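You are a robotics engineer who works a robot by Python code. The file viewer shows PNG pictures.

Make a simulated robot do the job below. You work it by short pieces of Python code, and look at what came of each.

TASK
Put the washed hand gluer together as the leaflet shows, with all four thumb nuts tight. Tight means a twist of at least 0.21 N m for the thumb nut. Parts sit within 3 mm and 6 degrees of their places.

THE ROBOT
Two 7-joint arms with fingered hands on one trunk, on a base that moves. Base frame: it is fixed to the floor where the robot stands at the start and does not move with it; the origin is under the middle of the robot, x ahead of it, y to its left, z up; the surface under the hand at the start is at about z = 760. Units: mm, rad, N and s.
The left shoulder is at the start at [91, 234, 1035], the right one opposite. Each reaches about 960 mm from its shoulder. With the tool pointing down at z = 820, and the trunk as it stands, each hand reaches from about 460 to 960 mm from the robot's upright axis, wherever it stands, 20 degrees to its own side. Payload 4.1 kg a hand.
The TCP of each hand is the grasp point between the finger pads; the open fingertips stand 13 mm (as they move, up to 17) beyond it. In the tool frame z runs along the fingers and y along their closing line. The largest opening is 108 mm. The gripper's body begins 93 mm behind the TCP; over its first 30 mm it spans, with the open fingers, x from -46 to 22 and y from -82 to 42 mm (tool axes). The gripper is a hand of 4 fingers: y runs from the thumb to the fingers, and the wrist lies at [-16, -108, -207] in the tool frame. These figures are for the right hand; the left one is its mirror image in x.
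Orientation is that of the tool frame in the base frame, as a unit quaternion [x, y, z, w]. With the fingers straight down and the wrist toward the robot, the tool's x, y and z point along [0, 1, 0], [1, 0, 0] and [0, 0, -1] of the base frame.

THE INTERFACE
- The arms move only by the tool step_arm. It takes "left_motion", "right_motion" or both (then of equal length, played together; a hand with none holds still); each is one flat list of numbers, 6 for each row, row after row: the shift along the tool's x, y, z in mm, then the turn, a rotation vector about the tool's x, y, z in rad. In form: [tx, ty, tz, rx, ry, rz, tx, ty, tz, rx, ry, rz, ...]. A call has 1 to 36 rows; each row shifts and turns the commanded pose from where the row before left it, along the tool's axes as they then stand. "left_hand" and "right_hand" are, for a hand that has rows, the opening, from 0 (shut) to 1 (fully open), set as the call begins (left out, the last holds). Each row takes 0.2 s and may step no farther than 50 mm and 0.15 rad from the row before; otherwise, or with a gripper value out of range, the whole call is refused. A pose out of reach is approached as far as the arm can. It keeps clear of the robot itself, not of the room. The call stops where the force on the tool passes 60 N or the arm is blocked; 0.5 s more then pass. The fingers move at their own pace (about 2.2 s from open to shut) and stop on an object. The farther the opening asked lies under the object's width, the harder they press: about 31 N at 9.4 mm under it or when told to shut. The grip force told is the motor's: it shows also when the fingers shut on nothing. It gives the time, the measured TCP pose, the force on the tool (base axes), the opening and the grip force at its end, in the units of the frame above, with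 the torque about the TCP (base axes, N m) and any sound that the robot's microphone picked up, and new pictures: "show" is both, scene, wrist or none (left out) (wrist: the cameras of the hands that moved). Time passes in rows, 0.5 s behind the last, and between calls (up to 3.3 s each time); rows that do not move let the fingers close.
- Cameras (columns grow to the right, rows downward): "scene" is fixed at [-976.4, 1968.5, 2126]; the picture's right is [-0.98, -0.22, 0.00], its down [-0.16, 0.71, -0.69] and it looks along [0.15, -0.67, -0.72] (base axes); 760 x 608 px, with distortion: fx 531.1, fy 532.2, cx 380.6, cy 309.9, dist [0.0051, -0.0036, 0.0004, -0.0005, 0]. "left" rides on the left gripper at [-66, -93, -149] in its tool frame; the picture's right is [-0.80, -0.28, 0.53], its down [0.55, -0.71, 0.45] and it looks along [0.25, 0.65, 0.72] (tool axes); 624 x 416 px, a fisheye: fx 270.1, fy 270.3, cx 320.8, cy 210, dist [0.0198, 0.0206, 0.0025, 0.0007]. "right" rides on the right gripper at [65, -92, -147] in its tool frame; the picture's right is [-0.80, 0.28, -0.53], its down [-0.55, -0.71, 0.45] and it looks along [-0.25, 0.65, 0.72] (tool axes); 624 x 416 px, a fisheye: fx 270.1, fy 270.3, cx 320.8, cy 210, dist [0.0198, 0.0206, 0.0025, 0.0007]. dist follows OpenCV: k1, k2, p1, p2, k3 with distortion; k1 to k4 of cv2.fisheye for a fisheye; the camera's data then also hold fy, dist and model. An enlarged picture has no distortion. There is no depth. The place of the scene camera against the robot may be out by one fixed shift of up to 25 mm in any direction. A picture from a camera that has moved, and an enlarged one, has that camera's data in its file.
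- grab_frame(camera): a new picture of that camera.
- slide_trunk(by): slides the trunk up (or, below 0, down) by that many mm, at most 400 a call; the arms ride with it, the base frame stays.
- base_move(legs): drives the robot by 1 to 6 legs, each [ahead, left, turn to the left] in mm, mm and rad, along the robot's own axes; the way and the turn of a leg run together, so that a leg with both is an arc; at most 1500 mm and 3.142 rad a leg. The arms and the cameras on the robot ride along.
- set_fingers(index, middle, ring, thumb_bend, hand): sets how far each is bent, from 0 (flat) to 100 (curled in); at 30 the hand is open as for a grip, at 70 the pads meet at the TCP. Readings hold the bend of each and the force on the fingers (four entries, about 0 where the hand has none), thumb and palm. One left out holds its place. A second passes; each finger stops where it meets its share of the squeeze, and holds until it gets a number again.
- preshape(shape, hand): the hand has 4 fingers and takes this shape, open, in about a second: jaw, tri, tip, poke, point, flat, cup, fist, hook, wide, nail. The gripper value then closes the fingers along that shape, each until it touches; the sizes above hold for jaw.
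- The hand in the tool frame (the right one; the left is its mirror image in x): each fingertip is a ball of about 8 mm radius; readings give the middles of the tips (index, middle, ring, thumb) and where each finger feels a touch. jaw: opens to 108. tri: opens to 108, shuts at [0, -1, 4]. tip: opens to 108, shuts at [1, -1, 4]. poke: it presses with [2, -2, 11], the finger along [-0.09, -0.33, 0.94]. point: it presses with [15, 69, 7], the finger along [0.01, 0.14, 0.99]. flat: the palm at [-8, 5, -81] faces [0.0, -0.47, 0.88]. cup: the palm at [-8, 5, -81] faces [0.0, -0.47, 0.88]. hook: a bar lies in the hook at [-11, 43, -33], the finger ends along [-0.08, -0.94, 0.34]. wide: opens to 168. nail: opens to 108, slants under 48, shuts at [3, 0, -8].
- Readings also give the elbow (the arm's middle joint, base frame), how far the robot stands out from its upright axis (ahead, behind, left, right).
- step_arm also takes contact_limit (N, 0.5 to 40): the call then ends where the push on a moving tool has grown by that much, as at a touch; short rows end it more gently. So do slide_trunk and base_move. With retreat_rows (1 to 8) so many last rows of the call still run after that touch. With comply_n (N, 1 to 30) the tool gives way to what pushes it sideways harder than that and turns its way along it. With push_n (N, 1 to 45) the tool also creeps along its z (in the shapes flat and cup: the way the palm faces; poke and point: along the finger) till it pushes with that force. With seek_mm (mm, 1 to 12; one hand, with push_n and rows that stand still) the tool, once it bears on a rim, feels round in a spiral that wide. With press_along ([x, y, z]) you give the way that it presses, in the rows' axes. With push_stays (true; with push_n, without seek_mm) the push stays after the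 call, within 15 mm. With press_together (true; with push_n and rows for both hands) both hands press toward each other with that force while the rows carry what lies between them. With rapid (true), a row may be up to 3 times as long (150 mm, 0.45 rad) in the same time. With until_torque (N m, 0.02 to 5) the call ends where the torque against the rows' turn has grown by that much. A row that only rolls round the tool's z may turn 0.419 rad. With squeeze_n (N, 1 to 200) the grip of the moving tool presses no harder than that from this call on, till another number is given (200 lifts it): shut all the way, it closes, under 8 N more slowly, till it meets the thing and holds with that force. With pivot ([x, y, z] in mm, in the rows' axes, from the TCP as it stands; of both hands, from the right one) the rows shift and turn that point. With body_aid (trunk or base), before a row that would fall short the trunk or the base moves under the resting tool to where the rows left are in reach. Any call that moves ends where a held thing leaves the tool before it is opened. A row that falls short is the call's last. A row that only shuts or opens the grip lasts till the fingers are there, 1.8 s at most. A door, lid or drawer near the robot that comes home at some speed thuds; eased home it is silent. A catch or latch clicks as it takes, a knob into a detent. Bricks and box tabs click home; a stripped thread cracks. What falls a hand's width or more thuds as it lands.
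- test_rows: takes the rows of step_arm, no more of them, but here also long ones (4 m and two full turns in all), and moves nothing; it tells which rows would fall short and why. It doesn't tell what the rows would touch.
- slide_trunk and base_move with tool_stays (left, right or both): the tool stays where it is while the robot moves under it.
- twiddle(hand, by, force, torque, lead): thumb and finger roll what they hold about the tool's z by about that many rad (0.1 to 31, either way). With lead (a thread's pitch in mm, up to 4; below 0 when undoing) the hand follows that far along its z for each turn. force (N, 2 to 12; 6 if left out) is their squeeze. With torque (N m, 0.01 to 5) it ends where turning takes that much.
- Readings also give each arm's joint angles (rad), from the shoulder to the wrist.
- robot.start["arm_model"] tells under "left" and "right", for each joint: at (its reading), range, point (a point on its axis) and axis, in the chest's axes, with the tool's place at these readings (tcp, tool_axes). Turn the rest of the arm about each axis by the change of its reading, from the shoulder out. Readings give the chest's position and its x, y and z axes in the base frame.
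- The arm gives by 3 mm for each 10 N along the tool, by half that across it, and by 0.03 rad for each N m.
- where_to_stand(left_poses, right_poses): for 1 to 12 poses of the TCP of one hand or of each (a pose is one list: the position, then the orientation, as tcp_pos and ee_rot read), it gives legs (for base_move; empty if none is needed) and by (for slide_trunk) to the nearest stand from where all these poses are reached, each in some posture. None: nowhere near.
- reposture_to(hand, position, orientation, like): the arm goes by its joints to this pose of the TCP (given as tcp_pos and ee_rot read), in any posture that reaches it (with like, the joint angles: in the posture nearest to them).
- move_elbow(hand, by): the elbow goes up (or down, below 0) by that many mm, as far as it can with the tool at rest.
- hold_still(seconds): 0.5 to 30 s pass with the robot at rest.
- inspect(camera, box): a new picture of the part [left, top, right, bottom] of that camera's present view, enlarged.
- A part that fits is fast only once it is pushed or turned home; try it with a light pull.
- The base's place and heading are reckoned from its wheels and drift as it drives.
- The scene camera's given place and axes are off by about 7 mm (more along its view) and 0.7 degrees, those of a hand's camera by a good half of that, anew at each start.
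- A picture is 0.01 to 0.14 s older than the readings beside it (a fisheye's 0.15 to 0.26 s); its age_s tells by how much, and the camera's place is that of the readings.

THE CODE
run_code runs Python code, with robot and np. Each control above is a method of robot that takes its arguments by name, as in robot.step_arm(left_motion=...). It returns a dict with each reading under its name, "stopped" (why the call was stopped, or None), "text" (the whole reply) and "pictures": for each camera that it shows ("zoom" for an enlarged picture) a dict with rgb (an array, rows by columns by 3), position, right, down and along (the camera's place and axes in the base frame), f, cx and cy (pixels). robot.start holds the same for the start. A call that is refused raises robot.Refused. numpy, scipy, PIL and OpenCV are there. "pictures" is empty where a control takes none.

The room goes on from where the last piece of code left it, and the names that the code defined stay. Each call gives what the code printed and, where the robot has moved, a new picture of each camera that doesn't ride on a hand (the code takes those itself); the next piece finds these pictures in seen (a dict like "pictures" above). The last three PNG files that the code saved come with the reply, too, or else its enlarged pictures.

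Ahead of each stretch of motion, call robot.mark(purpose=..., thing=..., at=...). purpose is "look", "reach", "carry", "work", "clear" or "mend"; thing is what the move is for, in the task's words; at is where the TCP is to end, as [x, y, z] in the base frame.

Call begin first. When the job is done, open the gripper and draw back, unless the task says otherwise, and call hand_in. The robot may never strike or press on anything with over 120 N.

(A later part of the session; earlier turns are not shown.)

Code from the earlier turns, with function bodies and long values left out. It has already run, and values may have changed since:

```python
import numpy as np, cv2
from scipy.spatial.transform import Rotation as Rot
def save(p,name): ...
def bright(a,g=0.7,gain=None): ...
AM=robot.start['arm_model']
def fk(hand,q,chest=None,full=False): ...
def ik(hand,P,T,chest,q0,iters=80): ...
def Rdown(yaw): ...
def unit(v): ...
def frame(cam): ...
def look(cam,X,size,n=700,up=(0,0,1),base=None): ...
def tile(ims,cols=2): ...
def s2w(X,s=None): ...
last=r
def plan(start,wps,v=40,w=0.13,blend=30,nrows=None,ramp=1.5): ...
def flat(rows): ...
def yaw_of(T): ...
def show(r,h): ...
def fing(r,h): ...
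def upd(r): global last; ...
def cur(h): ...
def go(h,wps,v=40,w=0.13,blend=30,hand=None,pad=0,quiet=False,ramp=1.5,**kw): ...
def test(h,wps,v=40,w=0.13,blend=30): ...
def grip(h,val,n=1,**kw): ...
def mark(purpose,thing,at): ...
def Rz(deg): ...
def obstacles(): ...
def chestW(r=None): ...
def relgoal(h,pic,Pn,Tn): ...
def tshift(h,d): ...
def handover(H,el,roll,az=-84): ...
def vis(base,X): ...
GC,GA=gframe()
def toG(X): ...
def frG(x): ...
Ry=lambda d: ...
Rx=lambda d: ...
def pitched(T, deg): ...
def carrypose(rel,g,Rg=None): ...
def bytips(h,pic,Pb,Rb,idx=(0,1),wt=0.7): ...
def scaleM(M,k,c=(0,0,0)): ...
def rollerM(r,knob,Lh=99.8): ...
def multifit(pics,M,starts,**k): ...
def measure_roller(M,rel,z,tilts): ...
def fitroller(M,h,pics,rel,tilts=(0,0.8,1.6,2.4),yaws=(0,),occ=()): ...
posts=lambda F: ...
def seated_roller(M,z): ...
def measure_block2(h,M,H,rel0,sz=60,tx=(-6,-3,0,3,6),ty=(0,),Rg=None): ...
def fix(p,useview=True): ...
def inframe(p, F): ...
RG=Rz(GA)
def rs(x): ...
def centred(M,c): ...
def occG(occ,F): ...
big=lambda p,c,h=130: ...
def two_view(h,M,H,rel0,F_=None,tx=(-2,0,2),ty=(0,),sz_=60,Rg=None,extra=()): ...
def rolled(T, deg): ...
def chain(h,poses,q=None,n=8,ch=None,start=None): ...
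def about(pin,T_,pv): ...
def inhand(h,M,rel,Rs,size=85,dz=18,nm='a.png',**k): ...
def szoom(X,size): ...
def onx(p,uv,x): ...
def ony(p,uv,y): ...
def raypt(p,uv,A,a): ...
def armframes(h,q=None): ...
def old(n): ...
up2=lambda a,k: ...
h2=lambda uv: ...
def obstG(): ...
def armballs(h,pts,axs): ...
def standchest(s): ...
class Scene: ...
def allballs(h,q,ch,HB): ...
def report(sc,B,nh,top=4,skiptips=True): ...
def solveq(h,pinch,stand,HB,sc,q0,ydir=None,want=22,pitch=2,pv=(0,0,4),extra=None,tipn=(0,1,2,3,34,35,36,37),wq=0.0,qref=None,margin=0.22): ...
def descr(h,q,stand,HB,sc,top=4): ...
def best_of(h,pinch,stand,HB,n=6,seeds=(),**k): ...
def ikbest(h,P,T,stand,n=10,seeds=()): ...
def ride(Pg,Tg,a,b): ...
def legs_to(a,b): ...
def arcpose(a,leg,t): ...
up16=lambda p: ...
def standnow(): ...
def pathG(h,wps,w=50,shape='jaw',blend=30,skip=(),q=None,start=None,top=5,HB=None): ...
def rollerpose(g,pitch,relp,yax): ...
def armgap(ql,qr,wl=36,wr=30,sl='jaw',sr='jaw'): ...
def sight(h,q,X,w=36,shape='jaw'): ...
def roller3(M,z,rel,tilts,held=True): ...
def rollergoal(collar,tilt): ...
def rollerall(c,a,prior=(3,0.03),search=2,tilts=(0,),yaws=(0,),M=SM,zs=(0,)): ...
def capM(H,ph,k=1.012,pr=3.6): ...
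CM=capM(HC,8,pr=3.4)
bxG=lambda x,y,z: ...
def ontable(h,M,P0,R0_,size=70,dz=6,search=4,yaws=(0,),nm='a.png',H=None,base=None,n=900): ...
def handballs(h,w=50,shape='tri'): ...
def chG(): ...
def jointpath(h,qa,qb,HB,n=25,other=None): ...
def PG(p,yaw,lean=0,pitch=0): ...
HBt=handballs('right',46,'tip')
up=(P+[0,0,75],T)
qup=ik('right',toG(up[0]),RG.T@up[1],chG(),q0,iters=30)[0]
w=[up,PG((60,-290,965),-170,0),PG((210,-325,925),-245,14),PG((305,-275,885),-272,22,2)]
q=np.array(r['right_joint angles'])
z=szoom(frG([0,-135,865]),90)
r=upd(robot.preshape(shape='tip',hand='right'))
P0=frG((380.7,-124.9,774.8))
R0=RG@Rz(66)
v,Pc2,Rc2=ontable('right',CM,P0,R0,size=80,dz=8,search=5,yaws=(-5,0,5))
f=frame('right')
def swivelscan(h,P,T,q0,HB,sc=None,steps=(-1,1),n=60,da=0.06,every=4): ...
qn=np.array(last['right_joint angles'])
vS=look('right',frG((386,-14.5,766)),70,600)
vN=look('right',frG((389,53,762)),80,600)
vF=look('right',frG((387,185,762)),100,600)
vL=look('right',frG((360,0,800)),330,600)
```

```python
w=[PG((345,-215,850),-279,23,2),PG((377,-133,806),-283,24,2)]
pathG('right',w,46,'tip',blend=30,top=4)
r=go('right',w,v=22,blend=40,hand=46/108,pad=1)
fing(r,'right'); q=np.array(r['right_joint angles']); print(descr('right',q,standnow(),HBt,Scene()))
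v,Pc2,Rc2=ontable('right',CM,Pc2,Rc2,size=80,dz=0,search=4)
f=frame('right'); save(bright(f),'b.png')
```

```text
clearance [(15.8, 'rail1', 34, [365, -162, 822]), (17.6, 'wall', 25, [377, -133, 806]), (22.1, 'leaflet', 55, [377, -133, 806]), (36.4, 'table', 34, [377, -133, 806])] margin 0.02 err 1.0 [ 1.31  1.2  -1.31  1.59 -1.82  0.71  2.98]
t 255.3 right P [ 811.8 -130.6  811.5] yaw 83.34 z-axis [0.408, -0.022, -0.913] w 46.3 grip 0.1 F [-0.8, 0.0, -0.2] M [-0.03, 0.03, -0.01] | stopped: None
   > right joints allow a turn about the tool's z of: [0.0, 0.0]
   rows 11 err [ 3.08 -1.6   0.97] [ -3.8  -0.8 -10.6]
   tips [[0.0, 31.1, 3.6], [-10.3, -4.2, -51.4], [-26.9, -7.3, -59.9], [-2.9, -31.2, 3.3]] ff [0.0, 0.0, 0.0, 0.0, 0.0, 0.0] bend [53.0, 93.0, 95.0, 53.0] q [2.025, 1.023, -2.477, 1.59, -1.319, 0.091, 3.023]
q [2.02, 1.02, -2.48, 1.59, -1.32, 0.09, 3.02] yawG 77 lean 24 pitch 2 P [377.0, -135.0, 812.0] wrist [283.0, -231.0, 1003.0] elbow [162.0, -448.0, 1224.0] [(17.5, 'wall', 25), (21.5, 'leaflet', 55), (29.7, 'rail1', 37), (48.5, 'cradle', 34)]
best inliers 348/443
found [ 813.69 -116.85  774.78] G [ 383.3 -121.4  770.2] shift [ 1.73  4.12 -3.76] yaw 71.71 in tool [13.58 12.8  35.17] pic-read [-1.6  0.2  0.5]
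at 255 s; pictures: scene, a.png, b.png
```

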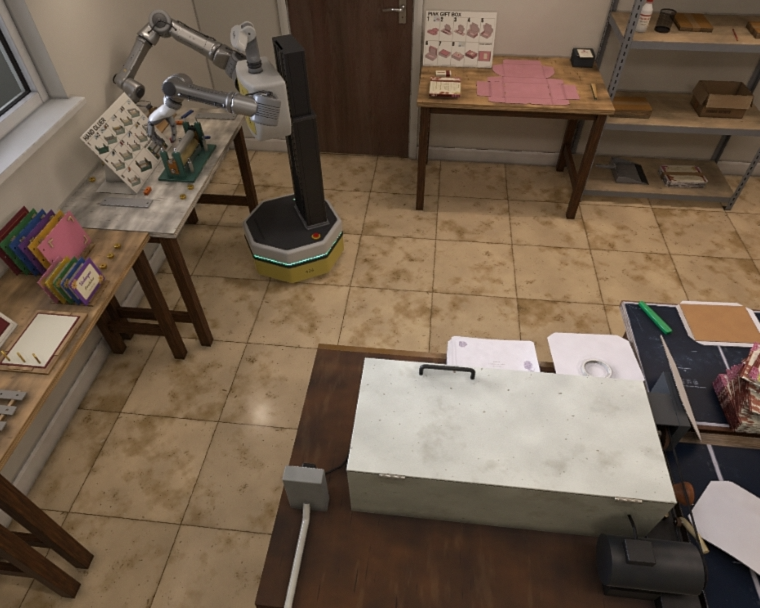

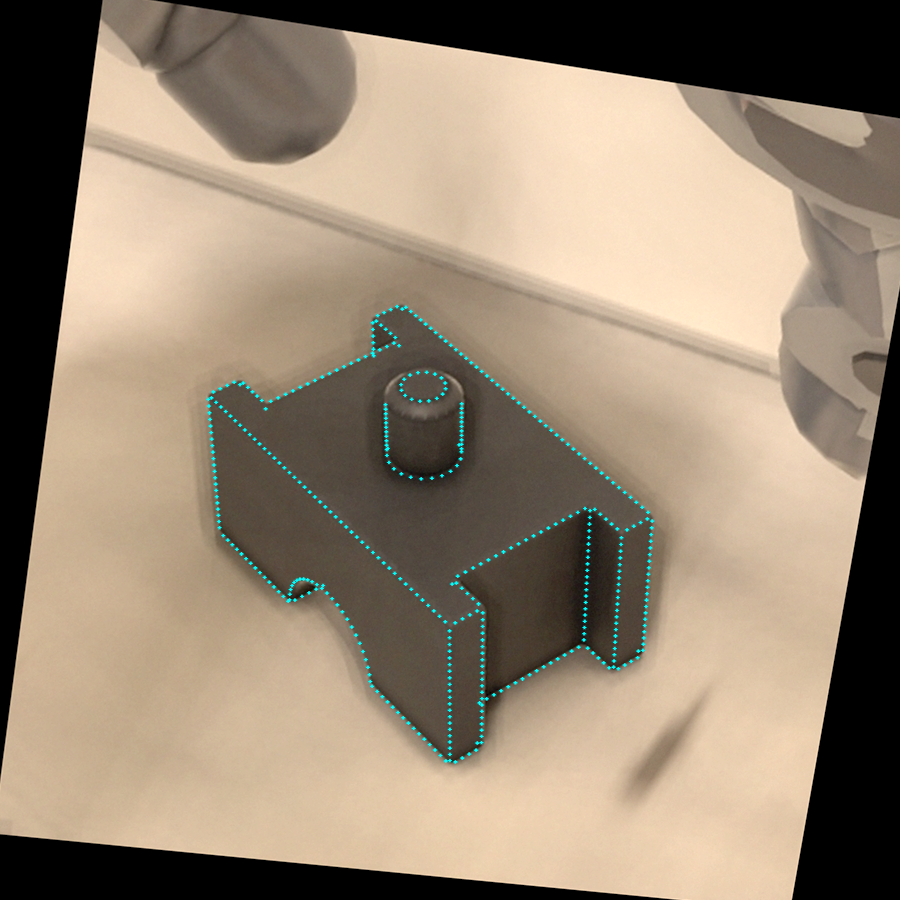

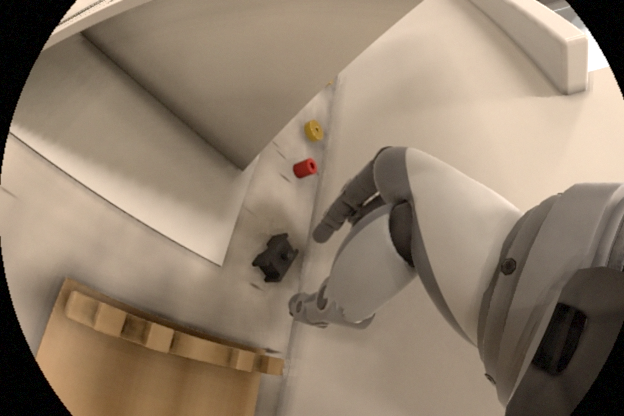

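```python
def alongray(v,P_,zG):
    d=unit(P_-v['position']); z=frG([0,0,zG])[2]; return P_+d*(z-P_[2])/d[2]
Pc=alongray(v,Pc2,773.8); print(toG(Pc))
Tn=PG((0,0,0),-280.5,24,2)[1]; pin=Pc-[0,0,7.0]
g=relgoal('right',v,*about(pin,Tn,np.array([-0.6,0,3.6])))
w=[(g[0]+[0,0,17],g[1]),g]
test('right',w,v=8,blend=8)
r=go('right',w,v=8,blend=8,contact_limit=3.5,pad=1)
fing(r,'right')
v,Pc3,Rc3=ontable('right',CM,Pc2,Rc2,size=80,dz=3,search=4)
print(toG(alongray(v,Pc3,773.8)),toG(cur('right')[0]))
```

```text
[ 379.82 -123.38  773.8 ]
every row is in reach
right fingertips at the last pose, as now bent (base frame): [[814.0, -86.0, 770.0], [799.0, -122.0, 824.0], [810.0, -126.0, 839.0], [813.0, -148.0, 771.0]]
t 257.7 right P [ 809.7 -119.1  774.1] yaw 86.11 z-axis [0.404, 0.004, -0.915] w 46.3 grip 0.1 F [-0.3, -0.3, 0.4] M [0.03, -0.03, 0.02] | stopped: None
   > right joints allow a turn about the tool's z of: [0.0, 0.0]
   rows 8 err [-0.37  0.25  0.28] [ 3.3  4.6 -4.5]
   tips [[0.0, 31.1, 3.6], [-10.3, -4.2, -51.4], [-26.9, -7.3, -59.9], [-2.9, -31.2, 3.3]] ff [0.1, 0.1, 0.0, 0.0, 0.0, 0.1] bend [53.0, 93.0, 95.0, 53.0] q [1.916, 0.998, -2.419, 1.546, -1.312, 0.051, 2.951]
best inliers 209/299
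found [ 812.38 -119.01  776.39] G [ 381.7 -123.4  771.9] shift [-1.31 -2.16  1.61] yaw 72.10 in tool [-4.16 -0.96 -0.12] pic-read [-1.   1.4  0.5]
[ 379.29 -124.74  773.8 ] [ 379.08 -123.26  769.57]
at 258 s; pictures: scene, a.png
```

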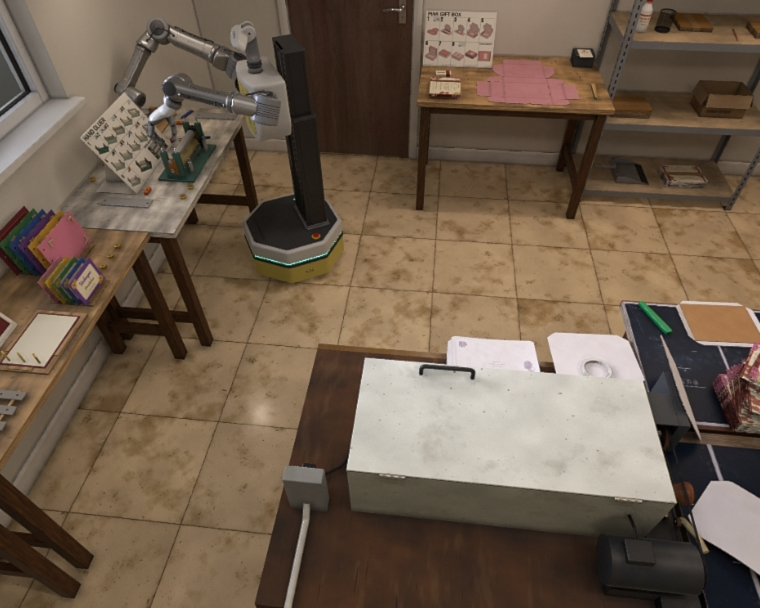

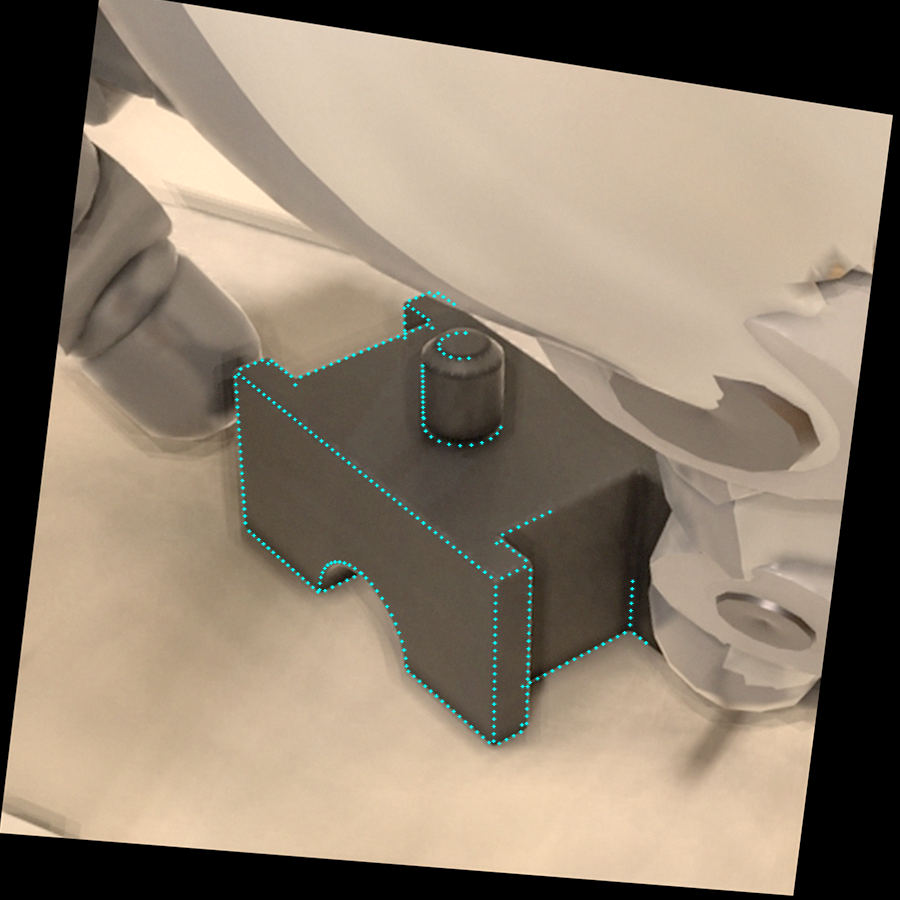

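```python
r=grip('right',0.15,n=8,squeeze_n=9)
v,Pc3,Rc3=ontable('right',CM,Pc3,Rc3,size=80,dz=3,search=4,yaws=(0,6,12))
print(r['right_touch'])
```

```text
t 260.4 right P [ 809.7 -119.   774.4] yaw 86.11 z-axis [0.404, 0.004, -0.915] w 26.7 grip 9.5 F [0.5, 0.5, 0.3] M [-0.01, 0.01, -0.01] | stopped: None
   > right joints allow a turn about the tool's z of: [0.0, 0.0]
   tips [[0.9, 20.6, 4.3], [-9.2, -3.1, -62.6], [-27.4, -5.2, -70.2], [-1.3, -21.7, 3.0]] ff [7.6, 0.1, 0.0, 0.0, 7.9, 0.1] bend [61.0, 100.0, 100.0, 60.0] q [1.918, 1.0, -2.419, 1.546, -1.312, 0.051, 2.951]
best inliers 215/301
found [ 810.75 -117.44  777.87] G [ 380.3 -121.7  773.3] shift [-1.62  1.57  1.48] yaw 87.17 in tool [-3.03  0.48 -1.89] pic-read [-1.   1.3  0.5]
[[1.2, 14.6, 3.6], None, None, [-1.4, -16.0, 2.5]]
at 260 s; pictures: scene, a.png
```

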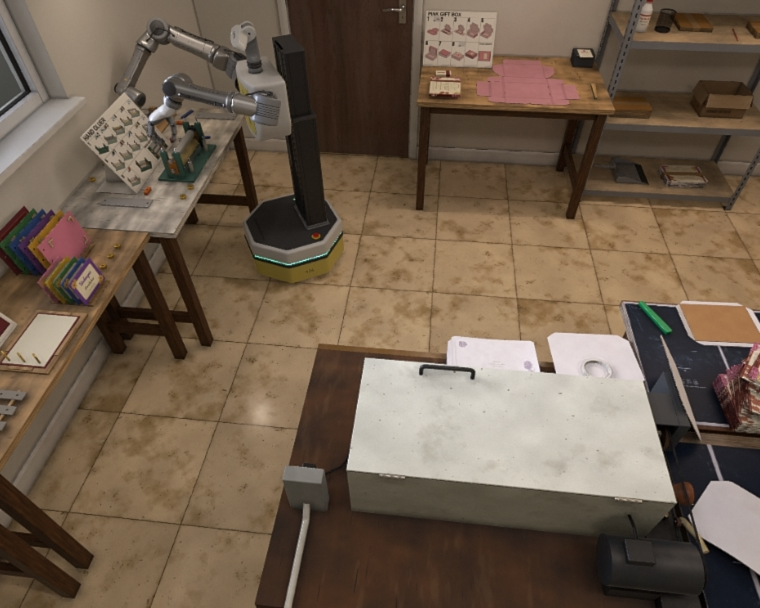

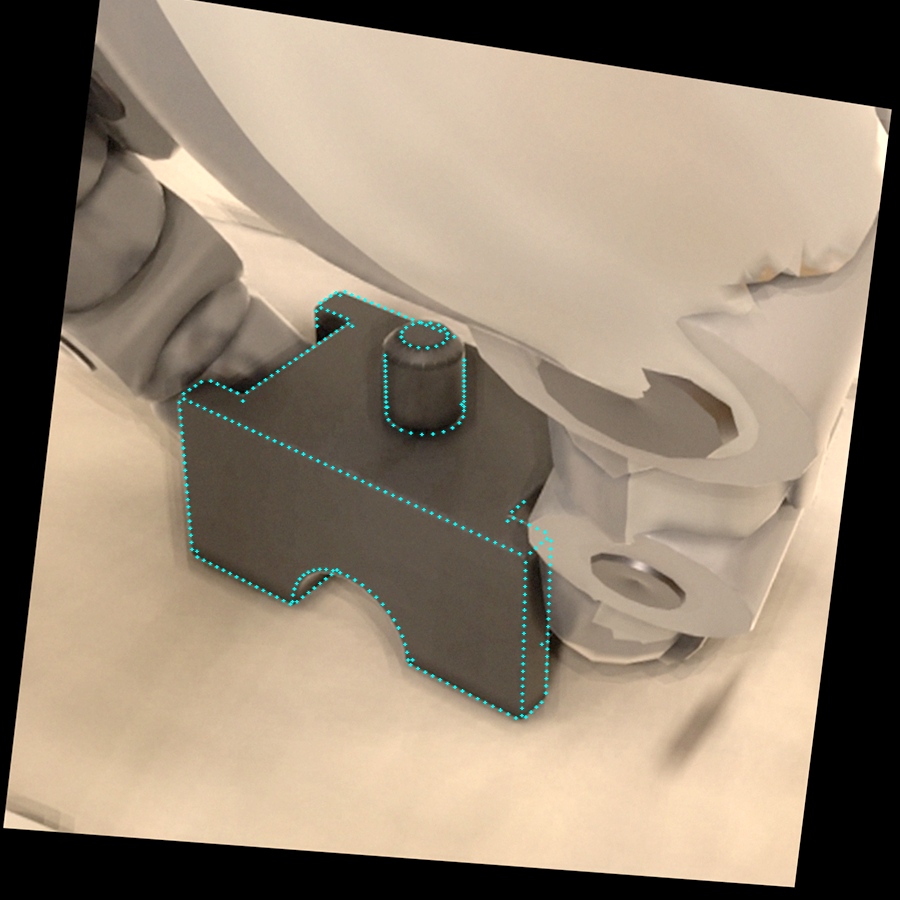

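```python
P,T=cur('right'); z0=toG(P)[2]
def yawed(T,deg): return Rz(deg)@T
y0=yaw_of(RG.T@T)-360; print(y0,z0)
w=[(P+[0,0,28],T),(frG((368,-155,828)),yawed(T,2)),(frG((325,-235,850)),yawed(T,14)),(frG((190,-300,840)),yawed(T,58)),(frG((70,-305,z0+22)),yawed(T,-180-y0)),(frG((70,-305,z0+5)),yawed(T,-180-y0))]
pathG('right',w,30,'tip',blend=[12,30,50,60,12],top=6)
rows=plan(cur('right'),w,30,0.13,[12,30,50,60,12]); print(len(rows)); print(robot.test_rows(right_motion=flat(rows))['text'])
```

```text
-280.023900738827 769.8662706789921
clearance [(0.2, 'table', 34, [379, -123, 770]), (16.2, 'wall', 25, [379, -123, 770]), (22.2, 'rail1', 40, [379, -123, 770]), (22.9, 'leaflet', 55, [378, -126, 798]), (34.5, 'foot', 37, [379, -123, 770]), (34.5, 'prop', 49, [379, -123, 770])] margin 0.02 err 6.3 [ 0.94  1.59 -1.31  2.11 -0.82  1.14  0.77]
20
every row is in reach
right fingertips at the last pose, as now bent (base frame): [[505.0, -335.0, 773.0], [531.0, -350.0, 838.0], [532.0, -336.0, 853.0], [545.0, -329.0, 774.0]]
at 260 s; pictures: scene
```

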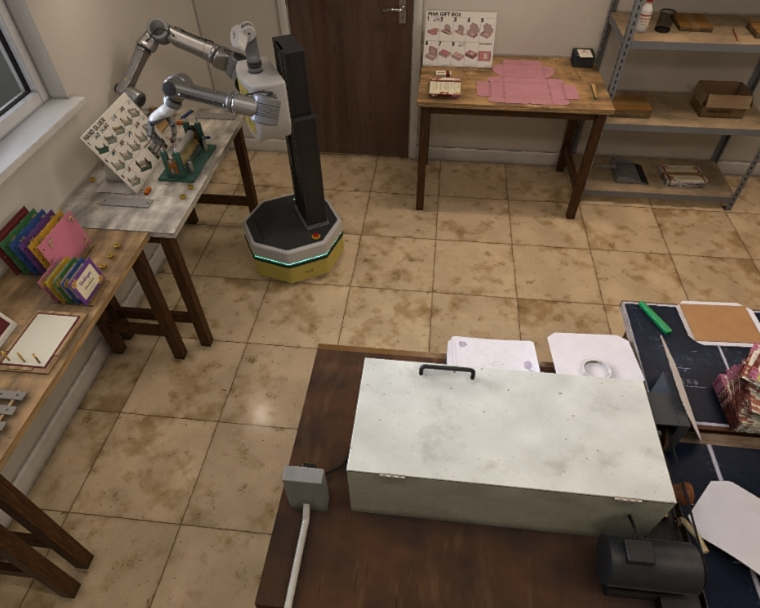

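```python
w[0]=(P+[0,0,28],yawed(T,2)); w[1]=(w[1][0],yawed(T,5))
mark('carry','second black cap',frG((70,-305,z0)))
r=go('right',w,v=30,blend=[12,30,50,60,12],pad=1,ramp=2.5)
fing(r,'right')
v,Pt,Rt,rel=inhand('right',CM,(-3,0.5,-1.9),[Rz(yaw_of(cur('right')[1]))],size=75,dz=6)
print(toG(Pt),np.round(Rt,3))
```

```text
t 265.3 right P [ 522.3 -335.1  777.3] yaw -173.62 z-axis [-0.073, 0.393, -0.917] w 26.7 grip 9.0 F [-0.9, 0.5, -1.5] M [0.0, 0.01, 0.0] | stopped: None
   > right joints allow a turn about the tool's z of: [1.396, -1.92]
   rows 22 err [ 0.43 -2.27 -2.1 ] [-4.1 -3.4  4.4]
   tips [[-0.7, 18.8, 4.3], [-8.9, -2.5, -63.8], [-27.4, -5.2, -70.2], [-0.8, -22.3, 3.4]] ff [7.4, 0.1, 0.1, 0.0, 8.1, 0.1] bend [61.0, 100.0, 100.0, 59.0] q [1.286, 1.609, -1.747, 2.126, -0.747, 1.052, 0.668]
best inliers 165/203
in tool [-2.96  0.08 -1.84] rot vs first [-1.05  0.5   0.93]
[  71.39 -303.5   777.09] [[-0.99  0.13 -0.01]
 [-0.13 -0.99 -0.02]
 [-0.01 -0.02  1.  ]]
at 265 s; pictures: scene, a.png
```

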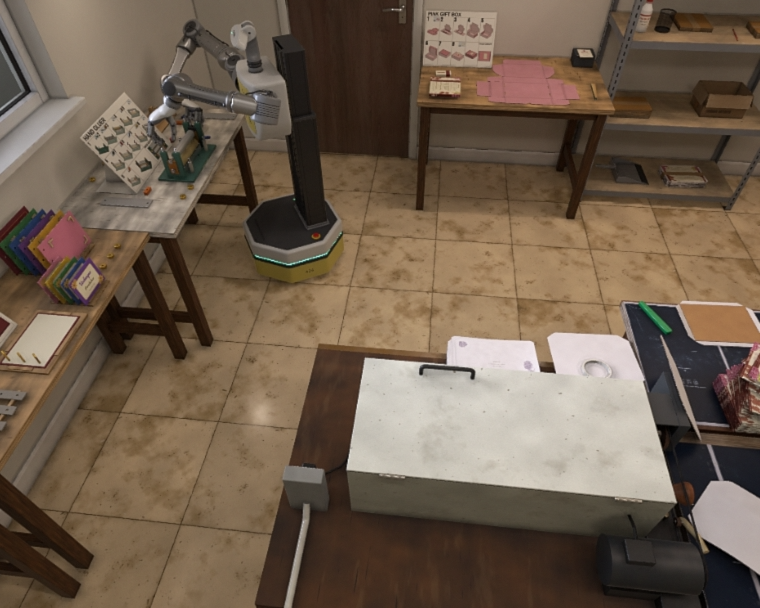

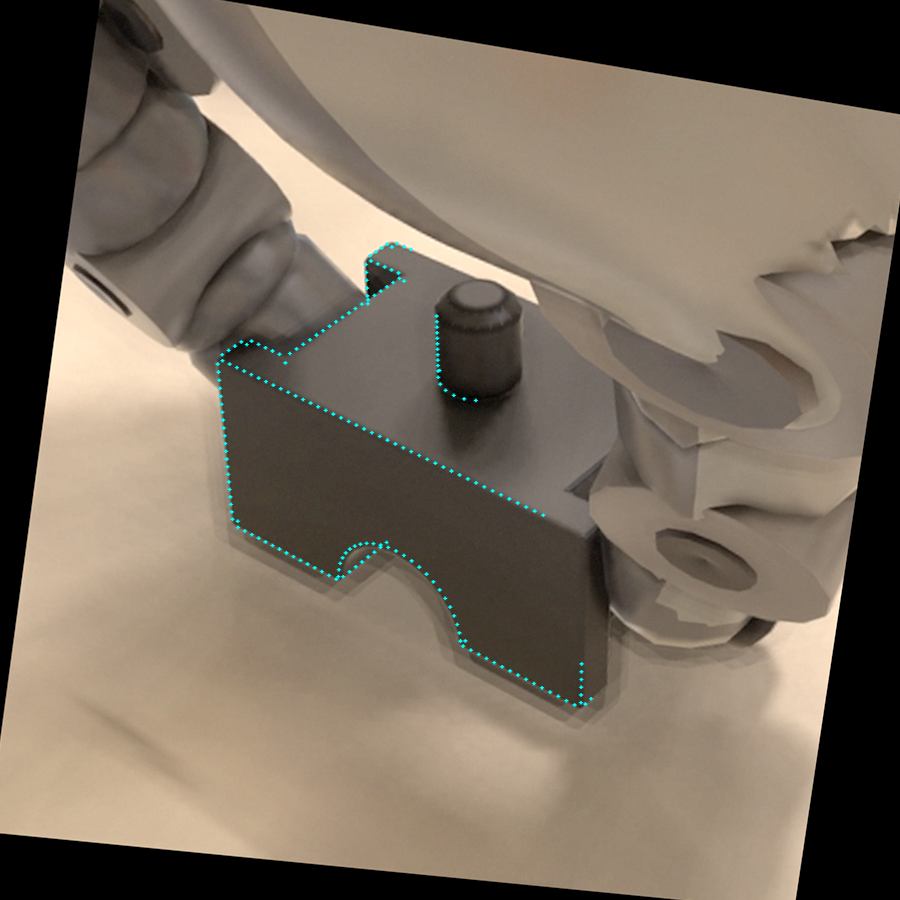

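```python
P,T=cur('right')
r=go('right',[(P-[0,0,6],T)],v=2,contact_limit=2.5,ramp=1)
P,T=cur('right'); print(toG(P))
mark('clear','second black cap',P+[0,0,32])
r=grip('right',44/108,n=2)
v,Pc4,Rc4=ontable('right',CM,Pt-[0,0,2.5],Rz(np.degrees(np.arctan2(Rt[1,0],Rt[0,0]))),size=75,dz=4,search=4)
```

```text
t 266.7 right P [ 521.7 -335.   774.5] yaw -173.62 z-axis [-0.073, 0.393, -0.917] w 25.2 grip 9.3 F [0.4, -0.7, -0.4] M [-0.02, -0.04, -0.02] | stopped: stopped in row 5 (right hand): the force on the tool changed by as much as was asked; the commanded pose now lies on the row's line, as far along as the tool got
   > right joints allow a turn about the tool's z of: [1.396, -1.92]
   > stopped in row 5 (right hand): the force on the tool changed by as much as was asked; the commanded pose now lies on the row's line, as far along as the tool got
   rows 5 err [-0.6  0.1  3.2] [0. 0. 0.]
[  69.6  -307.14  769.97]
t 268.3 right P [ 523.  -333.8  773.2] yaw -173.62 z-axis [-0.073, 0.393, -0.917] w 43.6 grip 0.1 F [-0.4, 0.3, 0.0] M [0.02, 0.01, -0.06] | stopped: None
   > right joints allow a turn about the tool's z of: [1.396, -1.92]
   tips [[-0.2, 28.6, 4.8], [-9.2, -4.6, -51.4], [-26.5, -7.9, -60.4], [-2.7, -30.8, 2.7]] ff [0.1, 0.0, 0.0, 0.0, 0.1, 0.0] bend [53.0, 93.0, 95.0, 54.0] q [1.278, 1.604, -1.747, 2.122, -0.752, 1.044, 0.665]
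best inliers 231/272
found [ 522.9  -331.18  776.51] G [  71.2 -303.5  772. ] shift [-0.14  0.03 -2.62] yaw -172.26 in tool [-3.28  0.42 -1.98] pic-read [0.5 0.5 0.2]
at 268 s; pictures: scene, a.png
```

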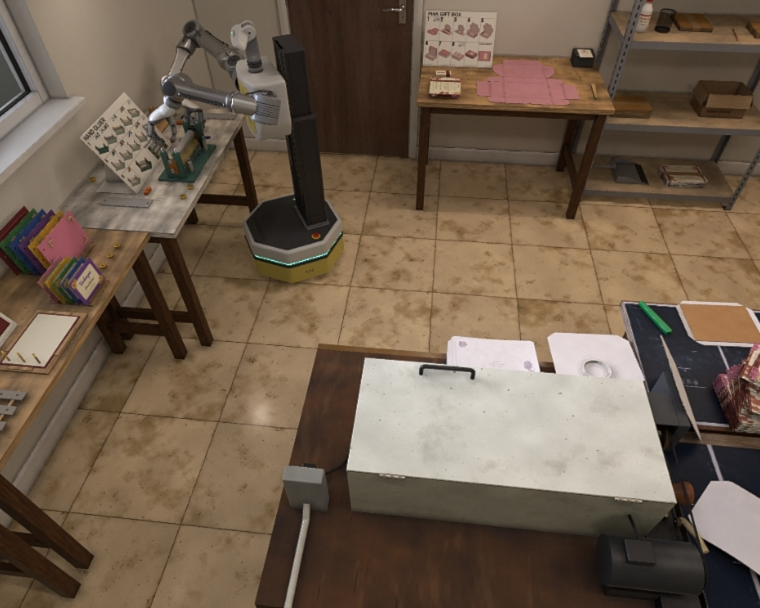

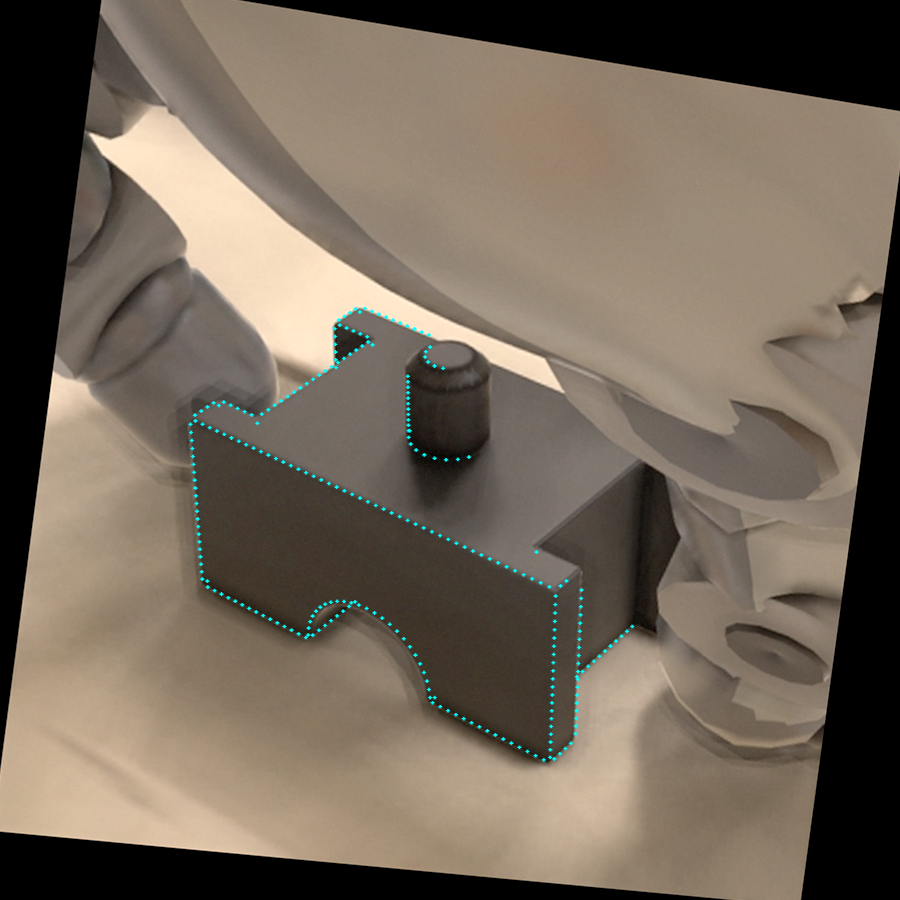

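```python
P,T=cur('right'); Cc=alongray(v,Pc4,773.8); print(toG(Cc)); cy=np.degrees(np.arctan2(Rc4[1,0],Rc4[0,0]))
Tg=Rdown(cy+90); Tm=rolled(Rdown(cy+40),10)
mark('reach','second black cap',Cc)
r=go('right',[(P+[0,0,16],yawed(T,3)),(Cc+[0,0,30],Tm)],blend=8,v=20)
r=upd(robot.preshape(shape='jaw',hand='right'))
r=go('right',[(Cc+[0,0,14],Tg)],hand=38/108,pad=1); fing(r,'right')
v,Pc5,Rc5=ontable('right',CM,Cc,Rz(cy),size=75,dz=4,search=4)
print(toG(alongray(v,Pc5,773.8)))
```

```text
[  72.89 -305.48  773.8 ]
t 270.2 right P [ 525.  -332.5  810.5] yaw -132.22 z-axis [-0.125, 0.119, -0.985] w 43.4 grip 0.1 F [0.1, 0.4, 0.2] M [0.0, -0.03, 0.0] | stopped: None
   > right joints allow a turn about the tool's z of: [2.443, -1.745]
   rows 8 err [0.21 0.48 2.17] [ 2.3 -3.8  0.6]
t 273.3 right P [ 523.4 -333.7  791.5] yaw -82.18 z-axis [-0.004, 0.002, -1.0] w 39.0 grip 0.0 F [0.4, -0.1, -0.4] M [0.02, -0.02, 0.03] | stopped: None
   > right joints allow a turn about the tool's z of: [3.142, -0.873]
   rows 10 err [-1.39 -0.71 -0.83] [1.7 4.1 1.4]
   tips [[8.8, 25.9, 4.2], [-9.2, 26.8, 4.4], [-26.4, 27.8, -0.3], [-2.0, -27.3, 3.2]] ff [0.1, 0.0, 0.0, 0.0, 0.0, 0.1] bend [56.0, 56.0, 56.0, 54.0] q [1.604, 1.066, -1.726, 2.217, -1.375, 1.756, 0.337]
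best inliers 277/307
found [ 522.3  -332.19  778.06] G [  70.5 -304.4  773.5] shift [-2.45  0.81 -0.28] yaw -171.05 in tool [-0.76 -0.24 13.62] pic-read [-0.2  1.3  0.2]
[  70.65 -304.25  773.8 ]
at 273 s; pictures: scene, a.png
```

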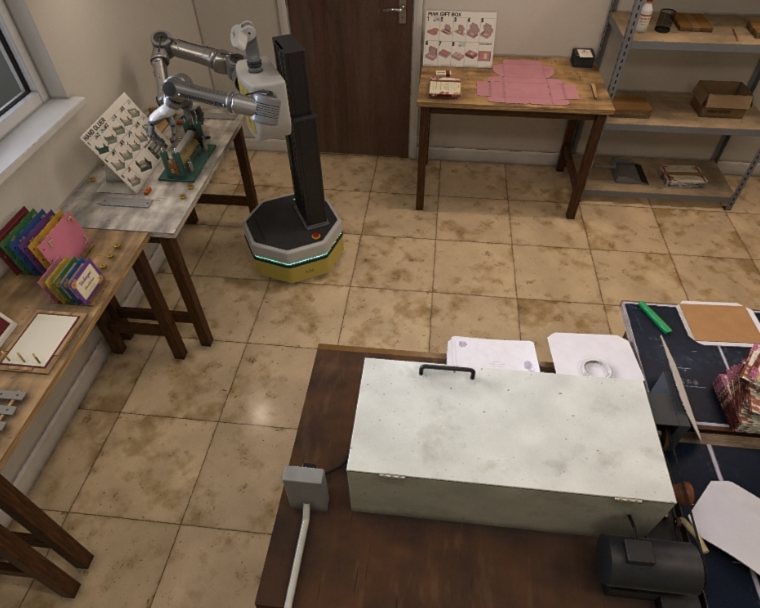

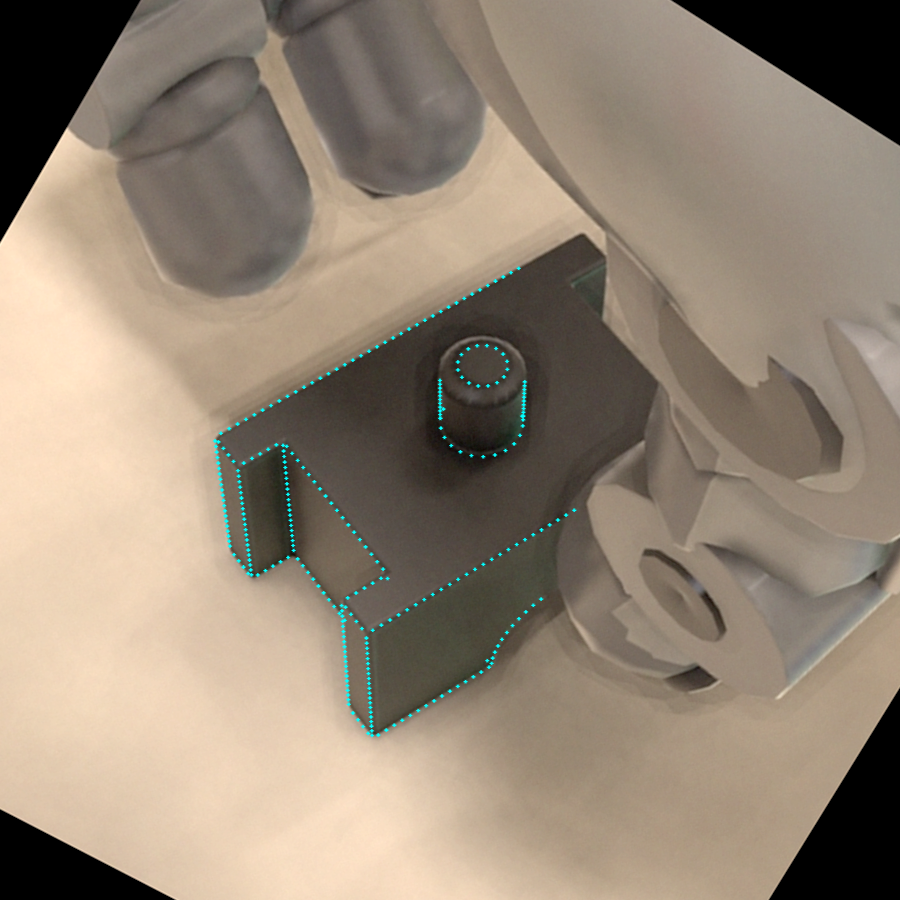

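```python
cy=np.degrees(np.arctan2(Rc5[1,0],Rc5[0,0])); Tg=Rdown(cy+90)
g=relgoal('right',v,Pc5+[0,0,-1.9]-Tg@[-0.5,0,0],Tg)
r=go('right',[g],v=8,ramp=1,contact_limit=4)
r=grip('right',0.15,n=5,squeeze_n=12)
v,Pt,Rt,rel=inhand('right',CM,(-0.5,0,-1.8),[Rz(cy)],size=70,dz=5)
print(r['right_touch'])
# plan: left slot with yaw -90, gap to the parked left arm
ql=np.array(last['left_joint angles']); q=np.array(last['right_joint angles'])
for z in (950,915,875):
    Pw,Tw=PG((0,134.8,z),-90,0); q=ik('right',toG(Pw),RG.T@Tw,chG(),q,iters=40)[0]; print(z,np.round(q,2),armgap(ql,q))
```

```text
t 274.7 right P [ 521.8 -332.1  775.9] yaw -81.25 z-axis [0.004, -0.006, -1.0] w 39.5 grip 0.0 F [-1.0, -1.0, -0.4] M [0.02, 0.04, -0.02] | stopped: None
   > right joints allow a turn about the tool's z of: [3.142, -0.873]
   rows 3 err [-1.25  1.38 -0.08] [-3.5 -3.5 -3.4]
t 277.0 right P [ 521.9 -332.2  775.9] yaw -81.25 z-axis [0.004, -0.006, -1.0] w 18.4 grip 7.8 F [-0.2, -0.4, -0.1] M [-0.04, 0.0, 0.02] | stopped: None
   > right joints allow a turn about the tool's z of: [3.142, -0.873]
   tips [[9.2, 17.5, 4.2], [-10.3, 17.5, 4.0], [-27.4, 11.7, 0.0], [-1.1, -17.3, 3.2]] ff [4.5, 2.9, 0.0, 0.0, 7.2, 0.0] bend [63.0, 62.0, 67.0, 64.0] q [1.6, 1.037, -1.763, 2.211, -1.403, 1.735, 0.346]
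best inliers 231/299
in tool [ 0.44  0.07 -2.73] rot vs first [-0.03 -0.38  0.27]
[[9.7, 11.3, 3.5], [-10.3, 12.0, 3.5], None, [0.2, -11.2, 2.7]]
950 [ 2.21 -0.07 -2.19  0.62 -0.5   1.99 -0.25] (28, 45, 52)
915 [ 2.14 -0.07 -2.1   0.65 -0.61  1.99 -0.19] (29, 8, 52)
875 [ 2.05 -0.08 -2.    0.66 -0.73  1.98 -0.13] (27, 6, 52)
at 277 s; pictures: scene, a.png
```

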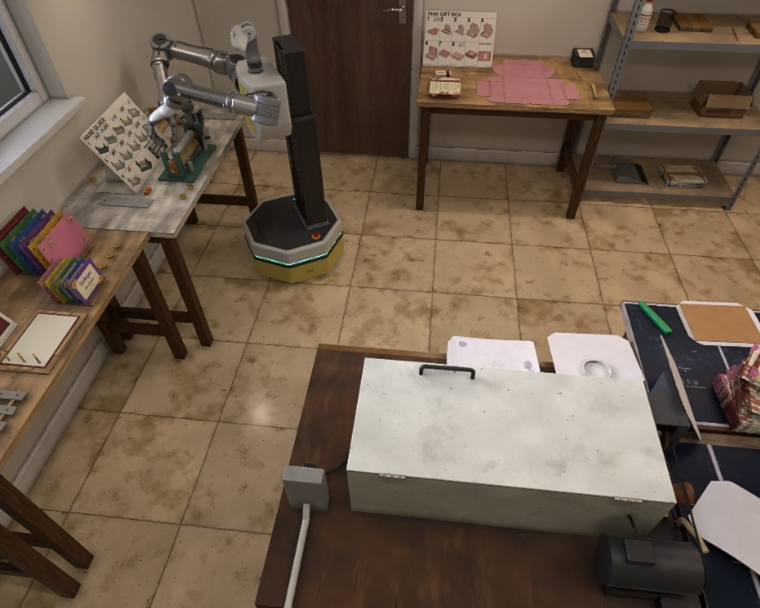

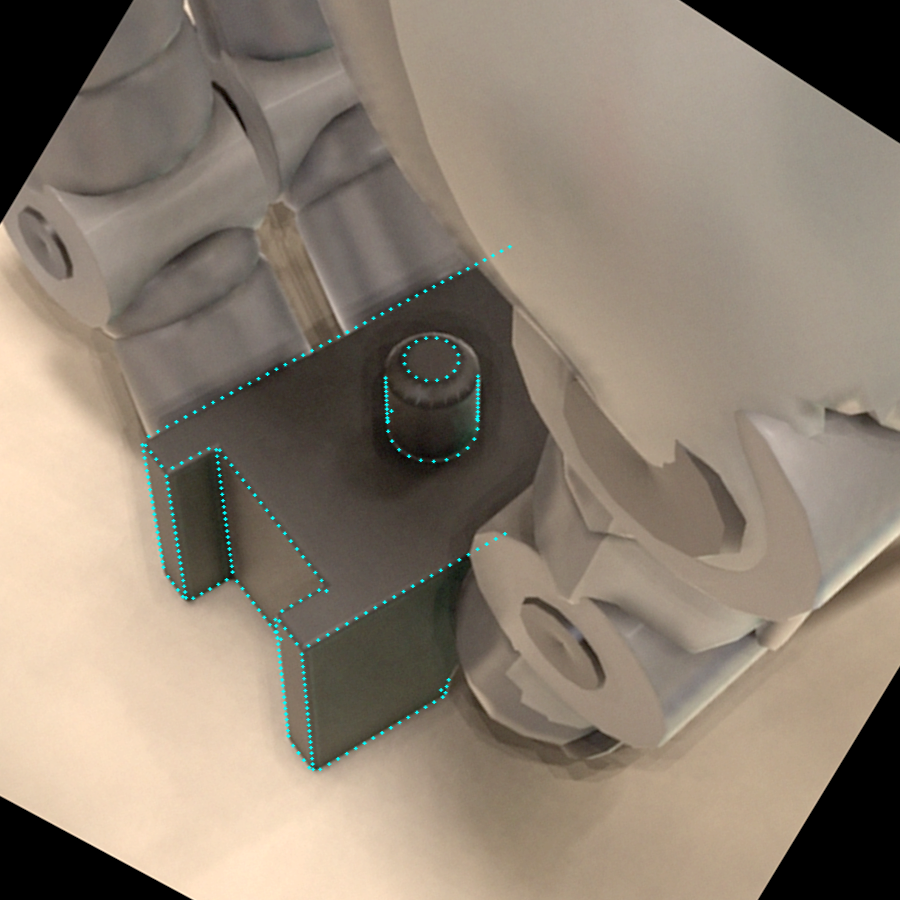

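```python
P,T=cur('right'); HBj=handballs('right',20,'jaw')
for nm,ys in (('-90',(-90,-90,-90)),('+90',(-70,0,90))):
    w=[(P+[0,0,40],T),PG((50,-270,950),ys[0]),PG((0,-70,965),ys[1]),PG((0,134.8,955),ys[2]),PG((0,134.8,875),ys[2])]
    print(nm); q=pathG('right',w[:4],20,'jaw',blend=50,top=4); print(armgap(ql,q)); test('right',w,blend=50)
for s_ in ikbest('right',(0,134.8,915),Rdown(-90),standnow(),n=12)[:5]: print(s_)
```

```text
-90
clearance [(0.9, 'table', 10, [70, -304, 771]), (22.4, 'stud+1+1', 0, [0, 135, 955]), (23.4, 'stud-1+1', 20, [0, 135, 955]), (30.9, 'stud+1-1', 30, [24, -165, 958])] margin 0.02 err 15.9 [ 2.23 -0.08 -2.23  0.62 -0.46  1.99 -0.27]
(29, 45, 52)
right hand would fall short: row 16 (row 16: the arm would meet the robot's body; short by 25.0 mm and 0.0 rad; another posture of the arm reaches the last pose; with body_aid the robot looks for a place from which the rows are in reach)
right fingertips at the last pose, as now bent (base frame): [[417.0, 80.0, 876.0], [398.0, 76.0, 876.0], [380.0, 80.0, 880.0], [404.0, 112.0, 877.0]]
+90
clearance [(0.9, 'table', 10, [70, -304, 771]), (30.1, 'stud+1+1', 10, [0, 124, 956]), (31.4, 'stud+1-1', 0, [18, -143, 960]), (32.0, 'stud-1+1', 0, [0, 124, 956])] margin 0.24 err 0.0 [ 1.86  0.58 -1.37  1.58 -1.46  0.94 -2.74]
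(132, 0, 8)
every row is in reach
right fingertips at the last pose, as now bent (base frame): [[395.0, 111.0, 876.0], [413.0, 114.0, 876.0], [431.0, 110.0, 880.0], [407.0, 78.0, 877.0]]
at 277 s; pictures: scene
```

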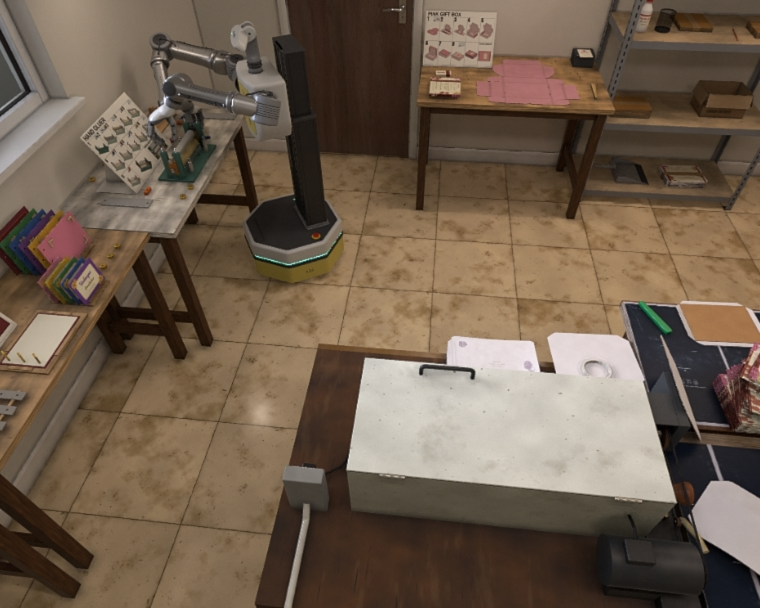

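```python
r=upd(robot.set_fingers(ring=60,hand='right')); fing(r,'right')
P,T=cur('right')
rel=(np.array([0.4,0.0,-2.3]),rel[1])
Rg=Rz(0) if (Rz(GA).T@Rt)[0,0]<0 else Rz(180)
Pg,Tg=carrypose(rel,(0,134.8,895.3+5+17.8),Rg); print(toG(Pg),yaw_of(RG.T@Tg))
w=[(P+[0,0,45],T),PG((50,-275,930),-62),PG((5,-120,965),0),(Pg+[0,0,40],Tg),(Pg,Tg)]
pathG('right',w[:4],20,'jaw',blend=[20,60,60],top=4)
mark('carry','second black cap',frG((0,134.8,872)))
r=go('right',w,v=35,w=0.14,blend=[20,60,60,22],pad=1,ramp=2); fing(r,'right')
vb,Pb,Rb,F=two_view('right',CM,17.8,rel[0],tx=(0,),Rg=Rg)
```

```text
tips [[9.2, 17.5, 4.2], [-10.3, 17.5, 4.0], [-27.2, 21.9, -0.1], [-1.1, -17.3, 3.2]] ff [4.6, 2.7, 0.1, 0.0, 7.1, 0.0] bend [63.0, 63.0, 60.0, 63.0] q [1.6, 1.037, -1.765, 2.211, -1.403, 1.735, 0.346]
[  0.38 134.82 915.8 ] 89.5284027548447
clearance [(0.8, 'table', 10, [70, -304, 771]), (29.4, 'stud+1-1', 0, [13, -145, 958]), (30.4, 'stud+1+1', 10, [1, 121, 956]), (32.9, 'stud-1+1', 0, [1, 121, 956])] margin 0.23 err 0.0 [ 1.86  0.59 -1.37  1.59 -1.46  0.93 -2.72]
t 284.0 right P [404.8  96.  919.6] yaw 95.76 z-axis [-0.009, 0.012, -1.0] w 20.5 grip 7.3 F [0.4, 0.2, 0.3] M [0.05, 0.01, -0.03] | stopped: None
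   > right joints allow a turn about the tool's z of: [2.967, -0.175]
   rows 28 err [-0.85 -1.02 -0.73] [ 4.3 -1.8  1.6]
   tips [[9.2, 17.5, 4.2], [-10.3, 17.5, 4.0], [-27.2, 21.9, -0.1], [-1.1, -17.3, 3.2]] ff [4.4, 2.5, 0.1, 0.1, 7.1, 0.1] bend [63.0, 62.0, 60.0, 63.0] q [1.756, 0.567, -1.323, 1.641, -1.607, 0.948, -2.655]
best inliers 251/290
frame shift [ 2.29 -1.67 -0.64] sd [0.07 0.26 0.43] turn deg [ 0.01 -0.01  0.17] sd [0.13 0.05 0.07] inl 382/721
hand view in G [ -1.77 136.6  918.81] foot [ -2.09 136.37 901.01] rotvec deg [-0.73  1.02  0.14]
best inliers 329/570
two views in G [ -1.88 136.39 919.2 ] foot [ -2.2  136.11 901.4 ] rotvec deg [-0.9   1.03  0.26]
in tool [ 0.23  0.33 -1.87]
at 284 s; pictures: scene, a.png
```

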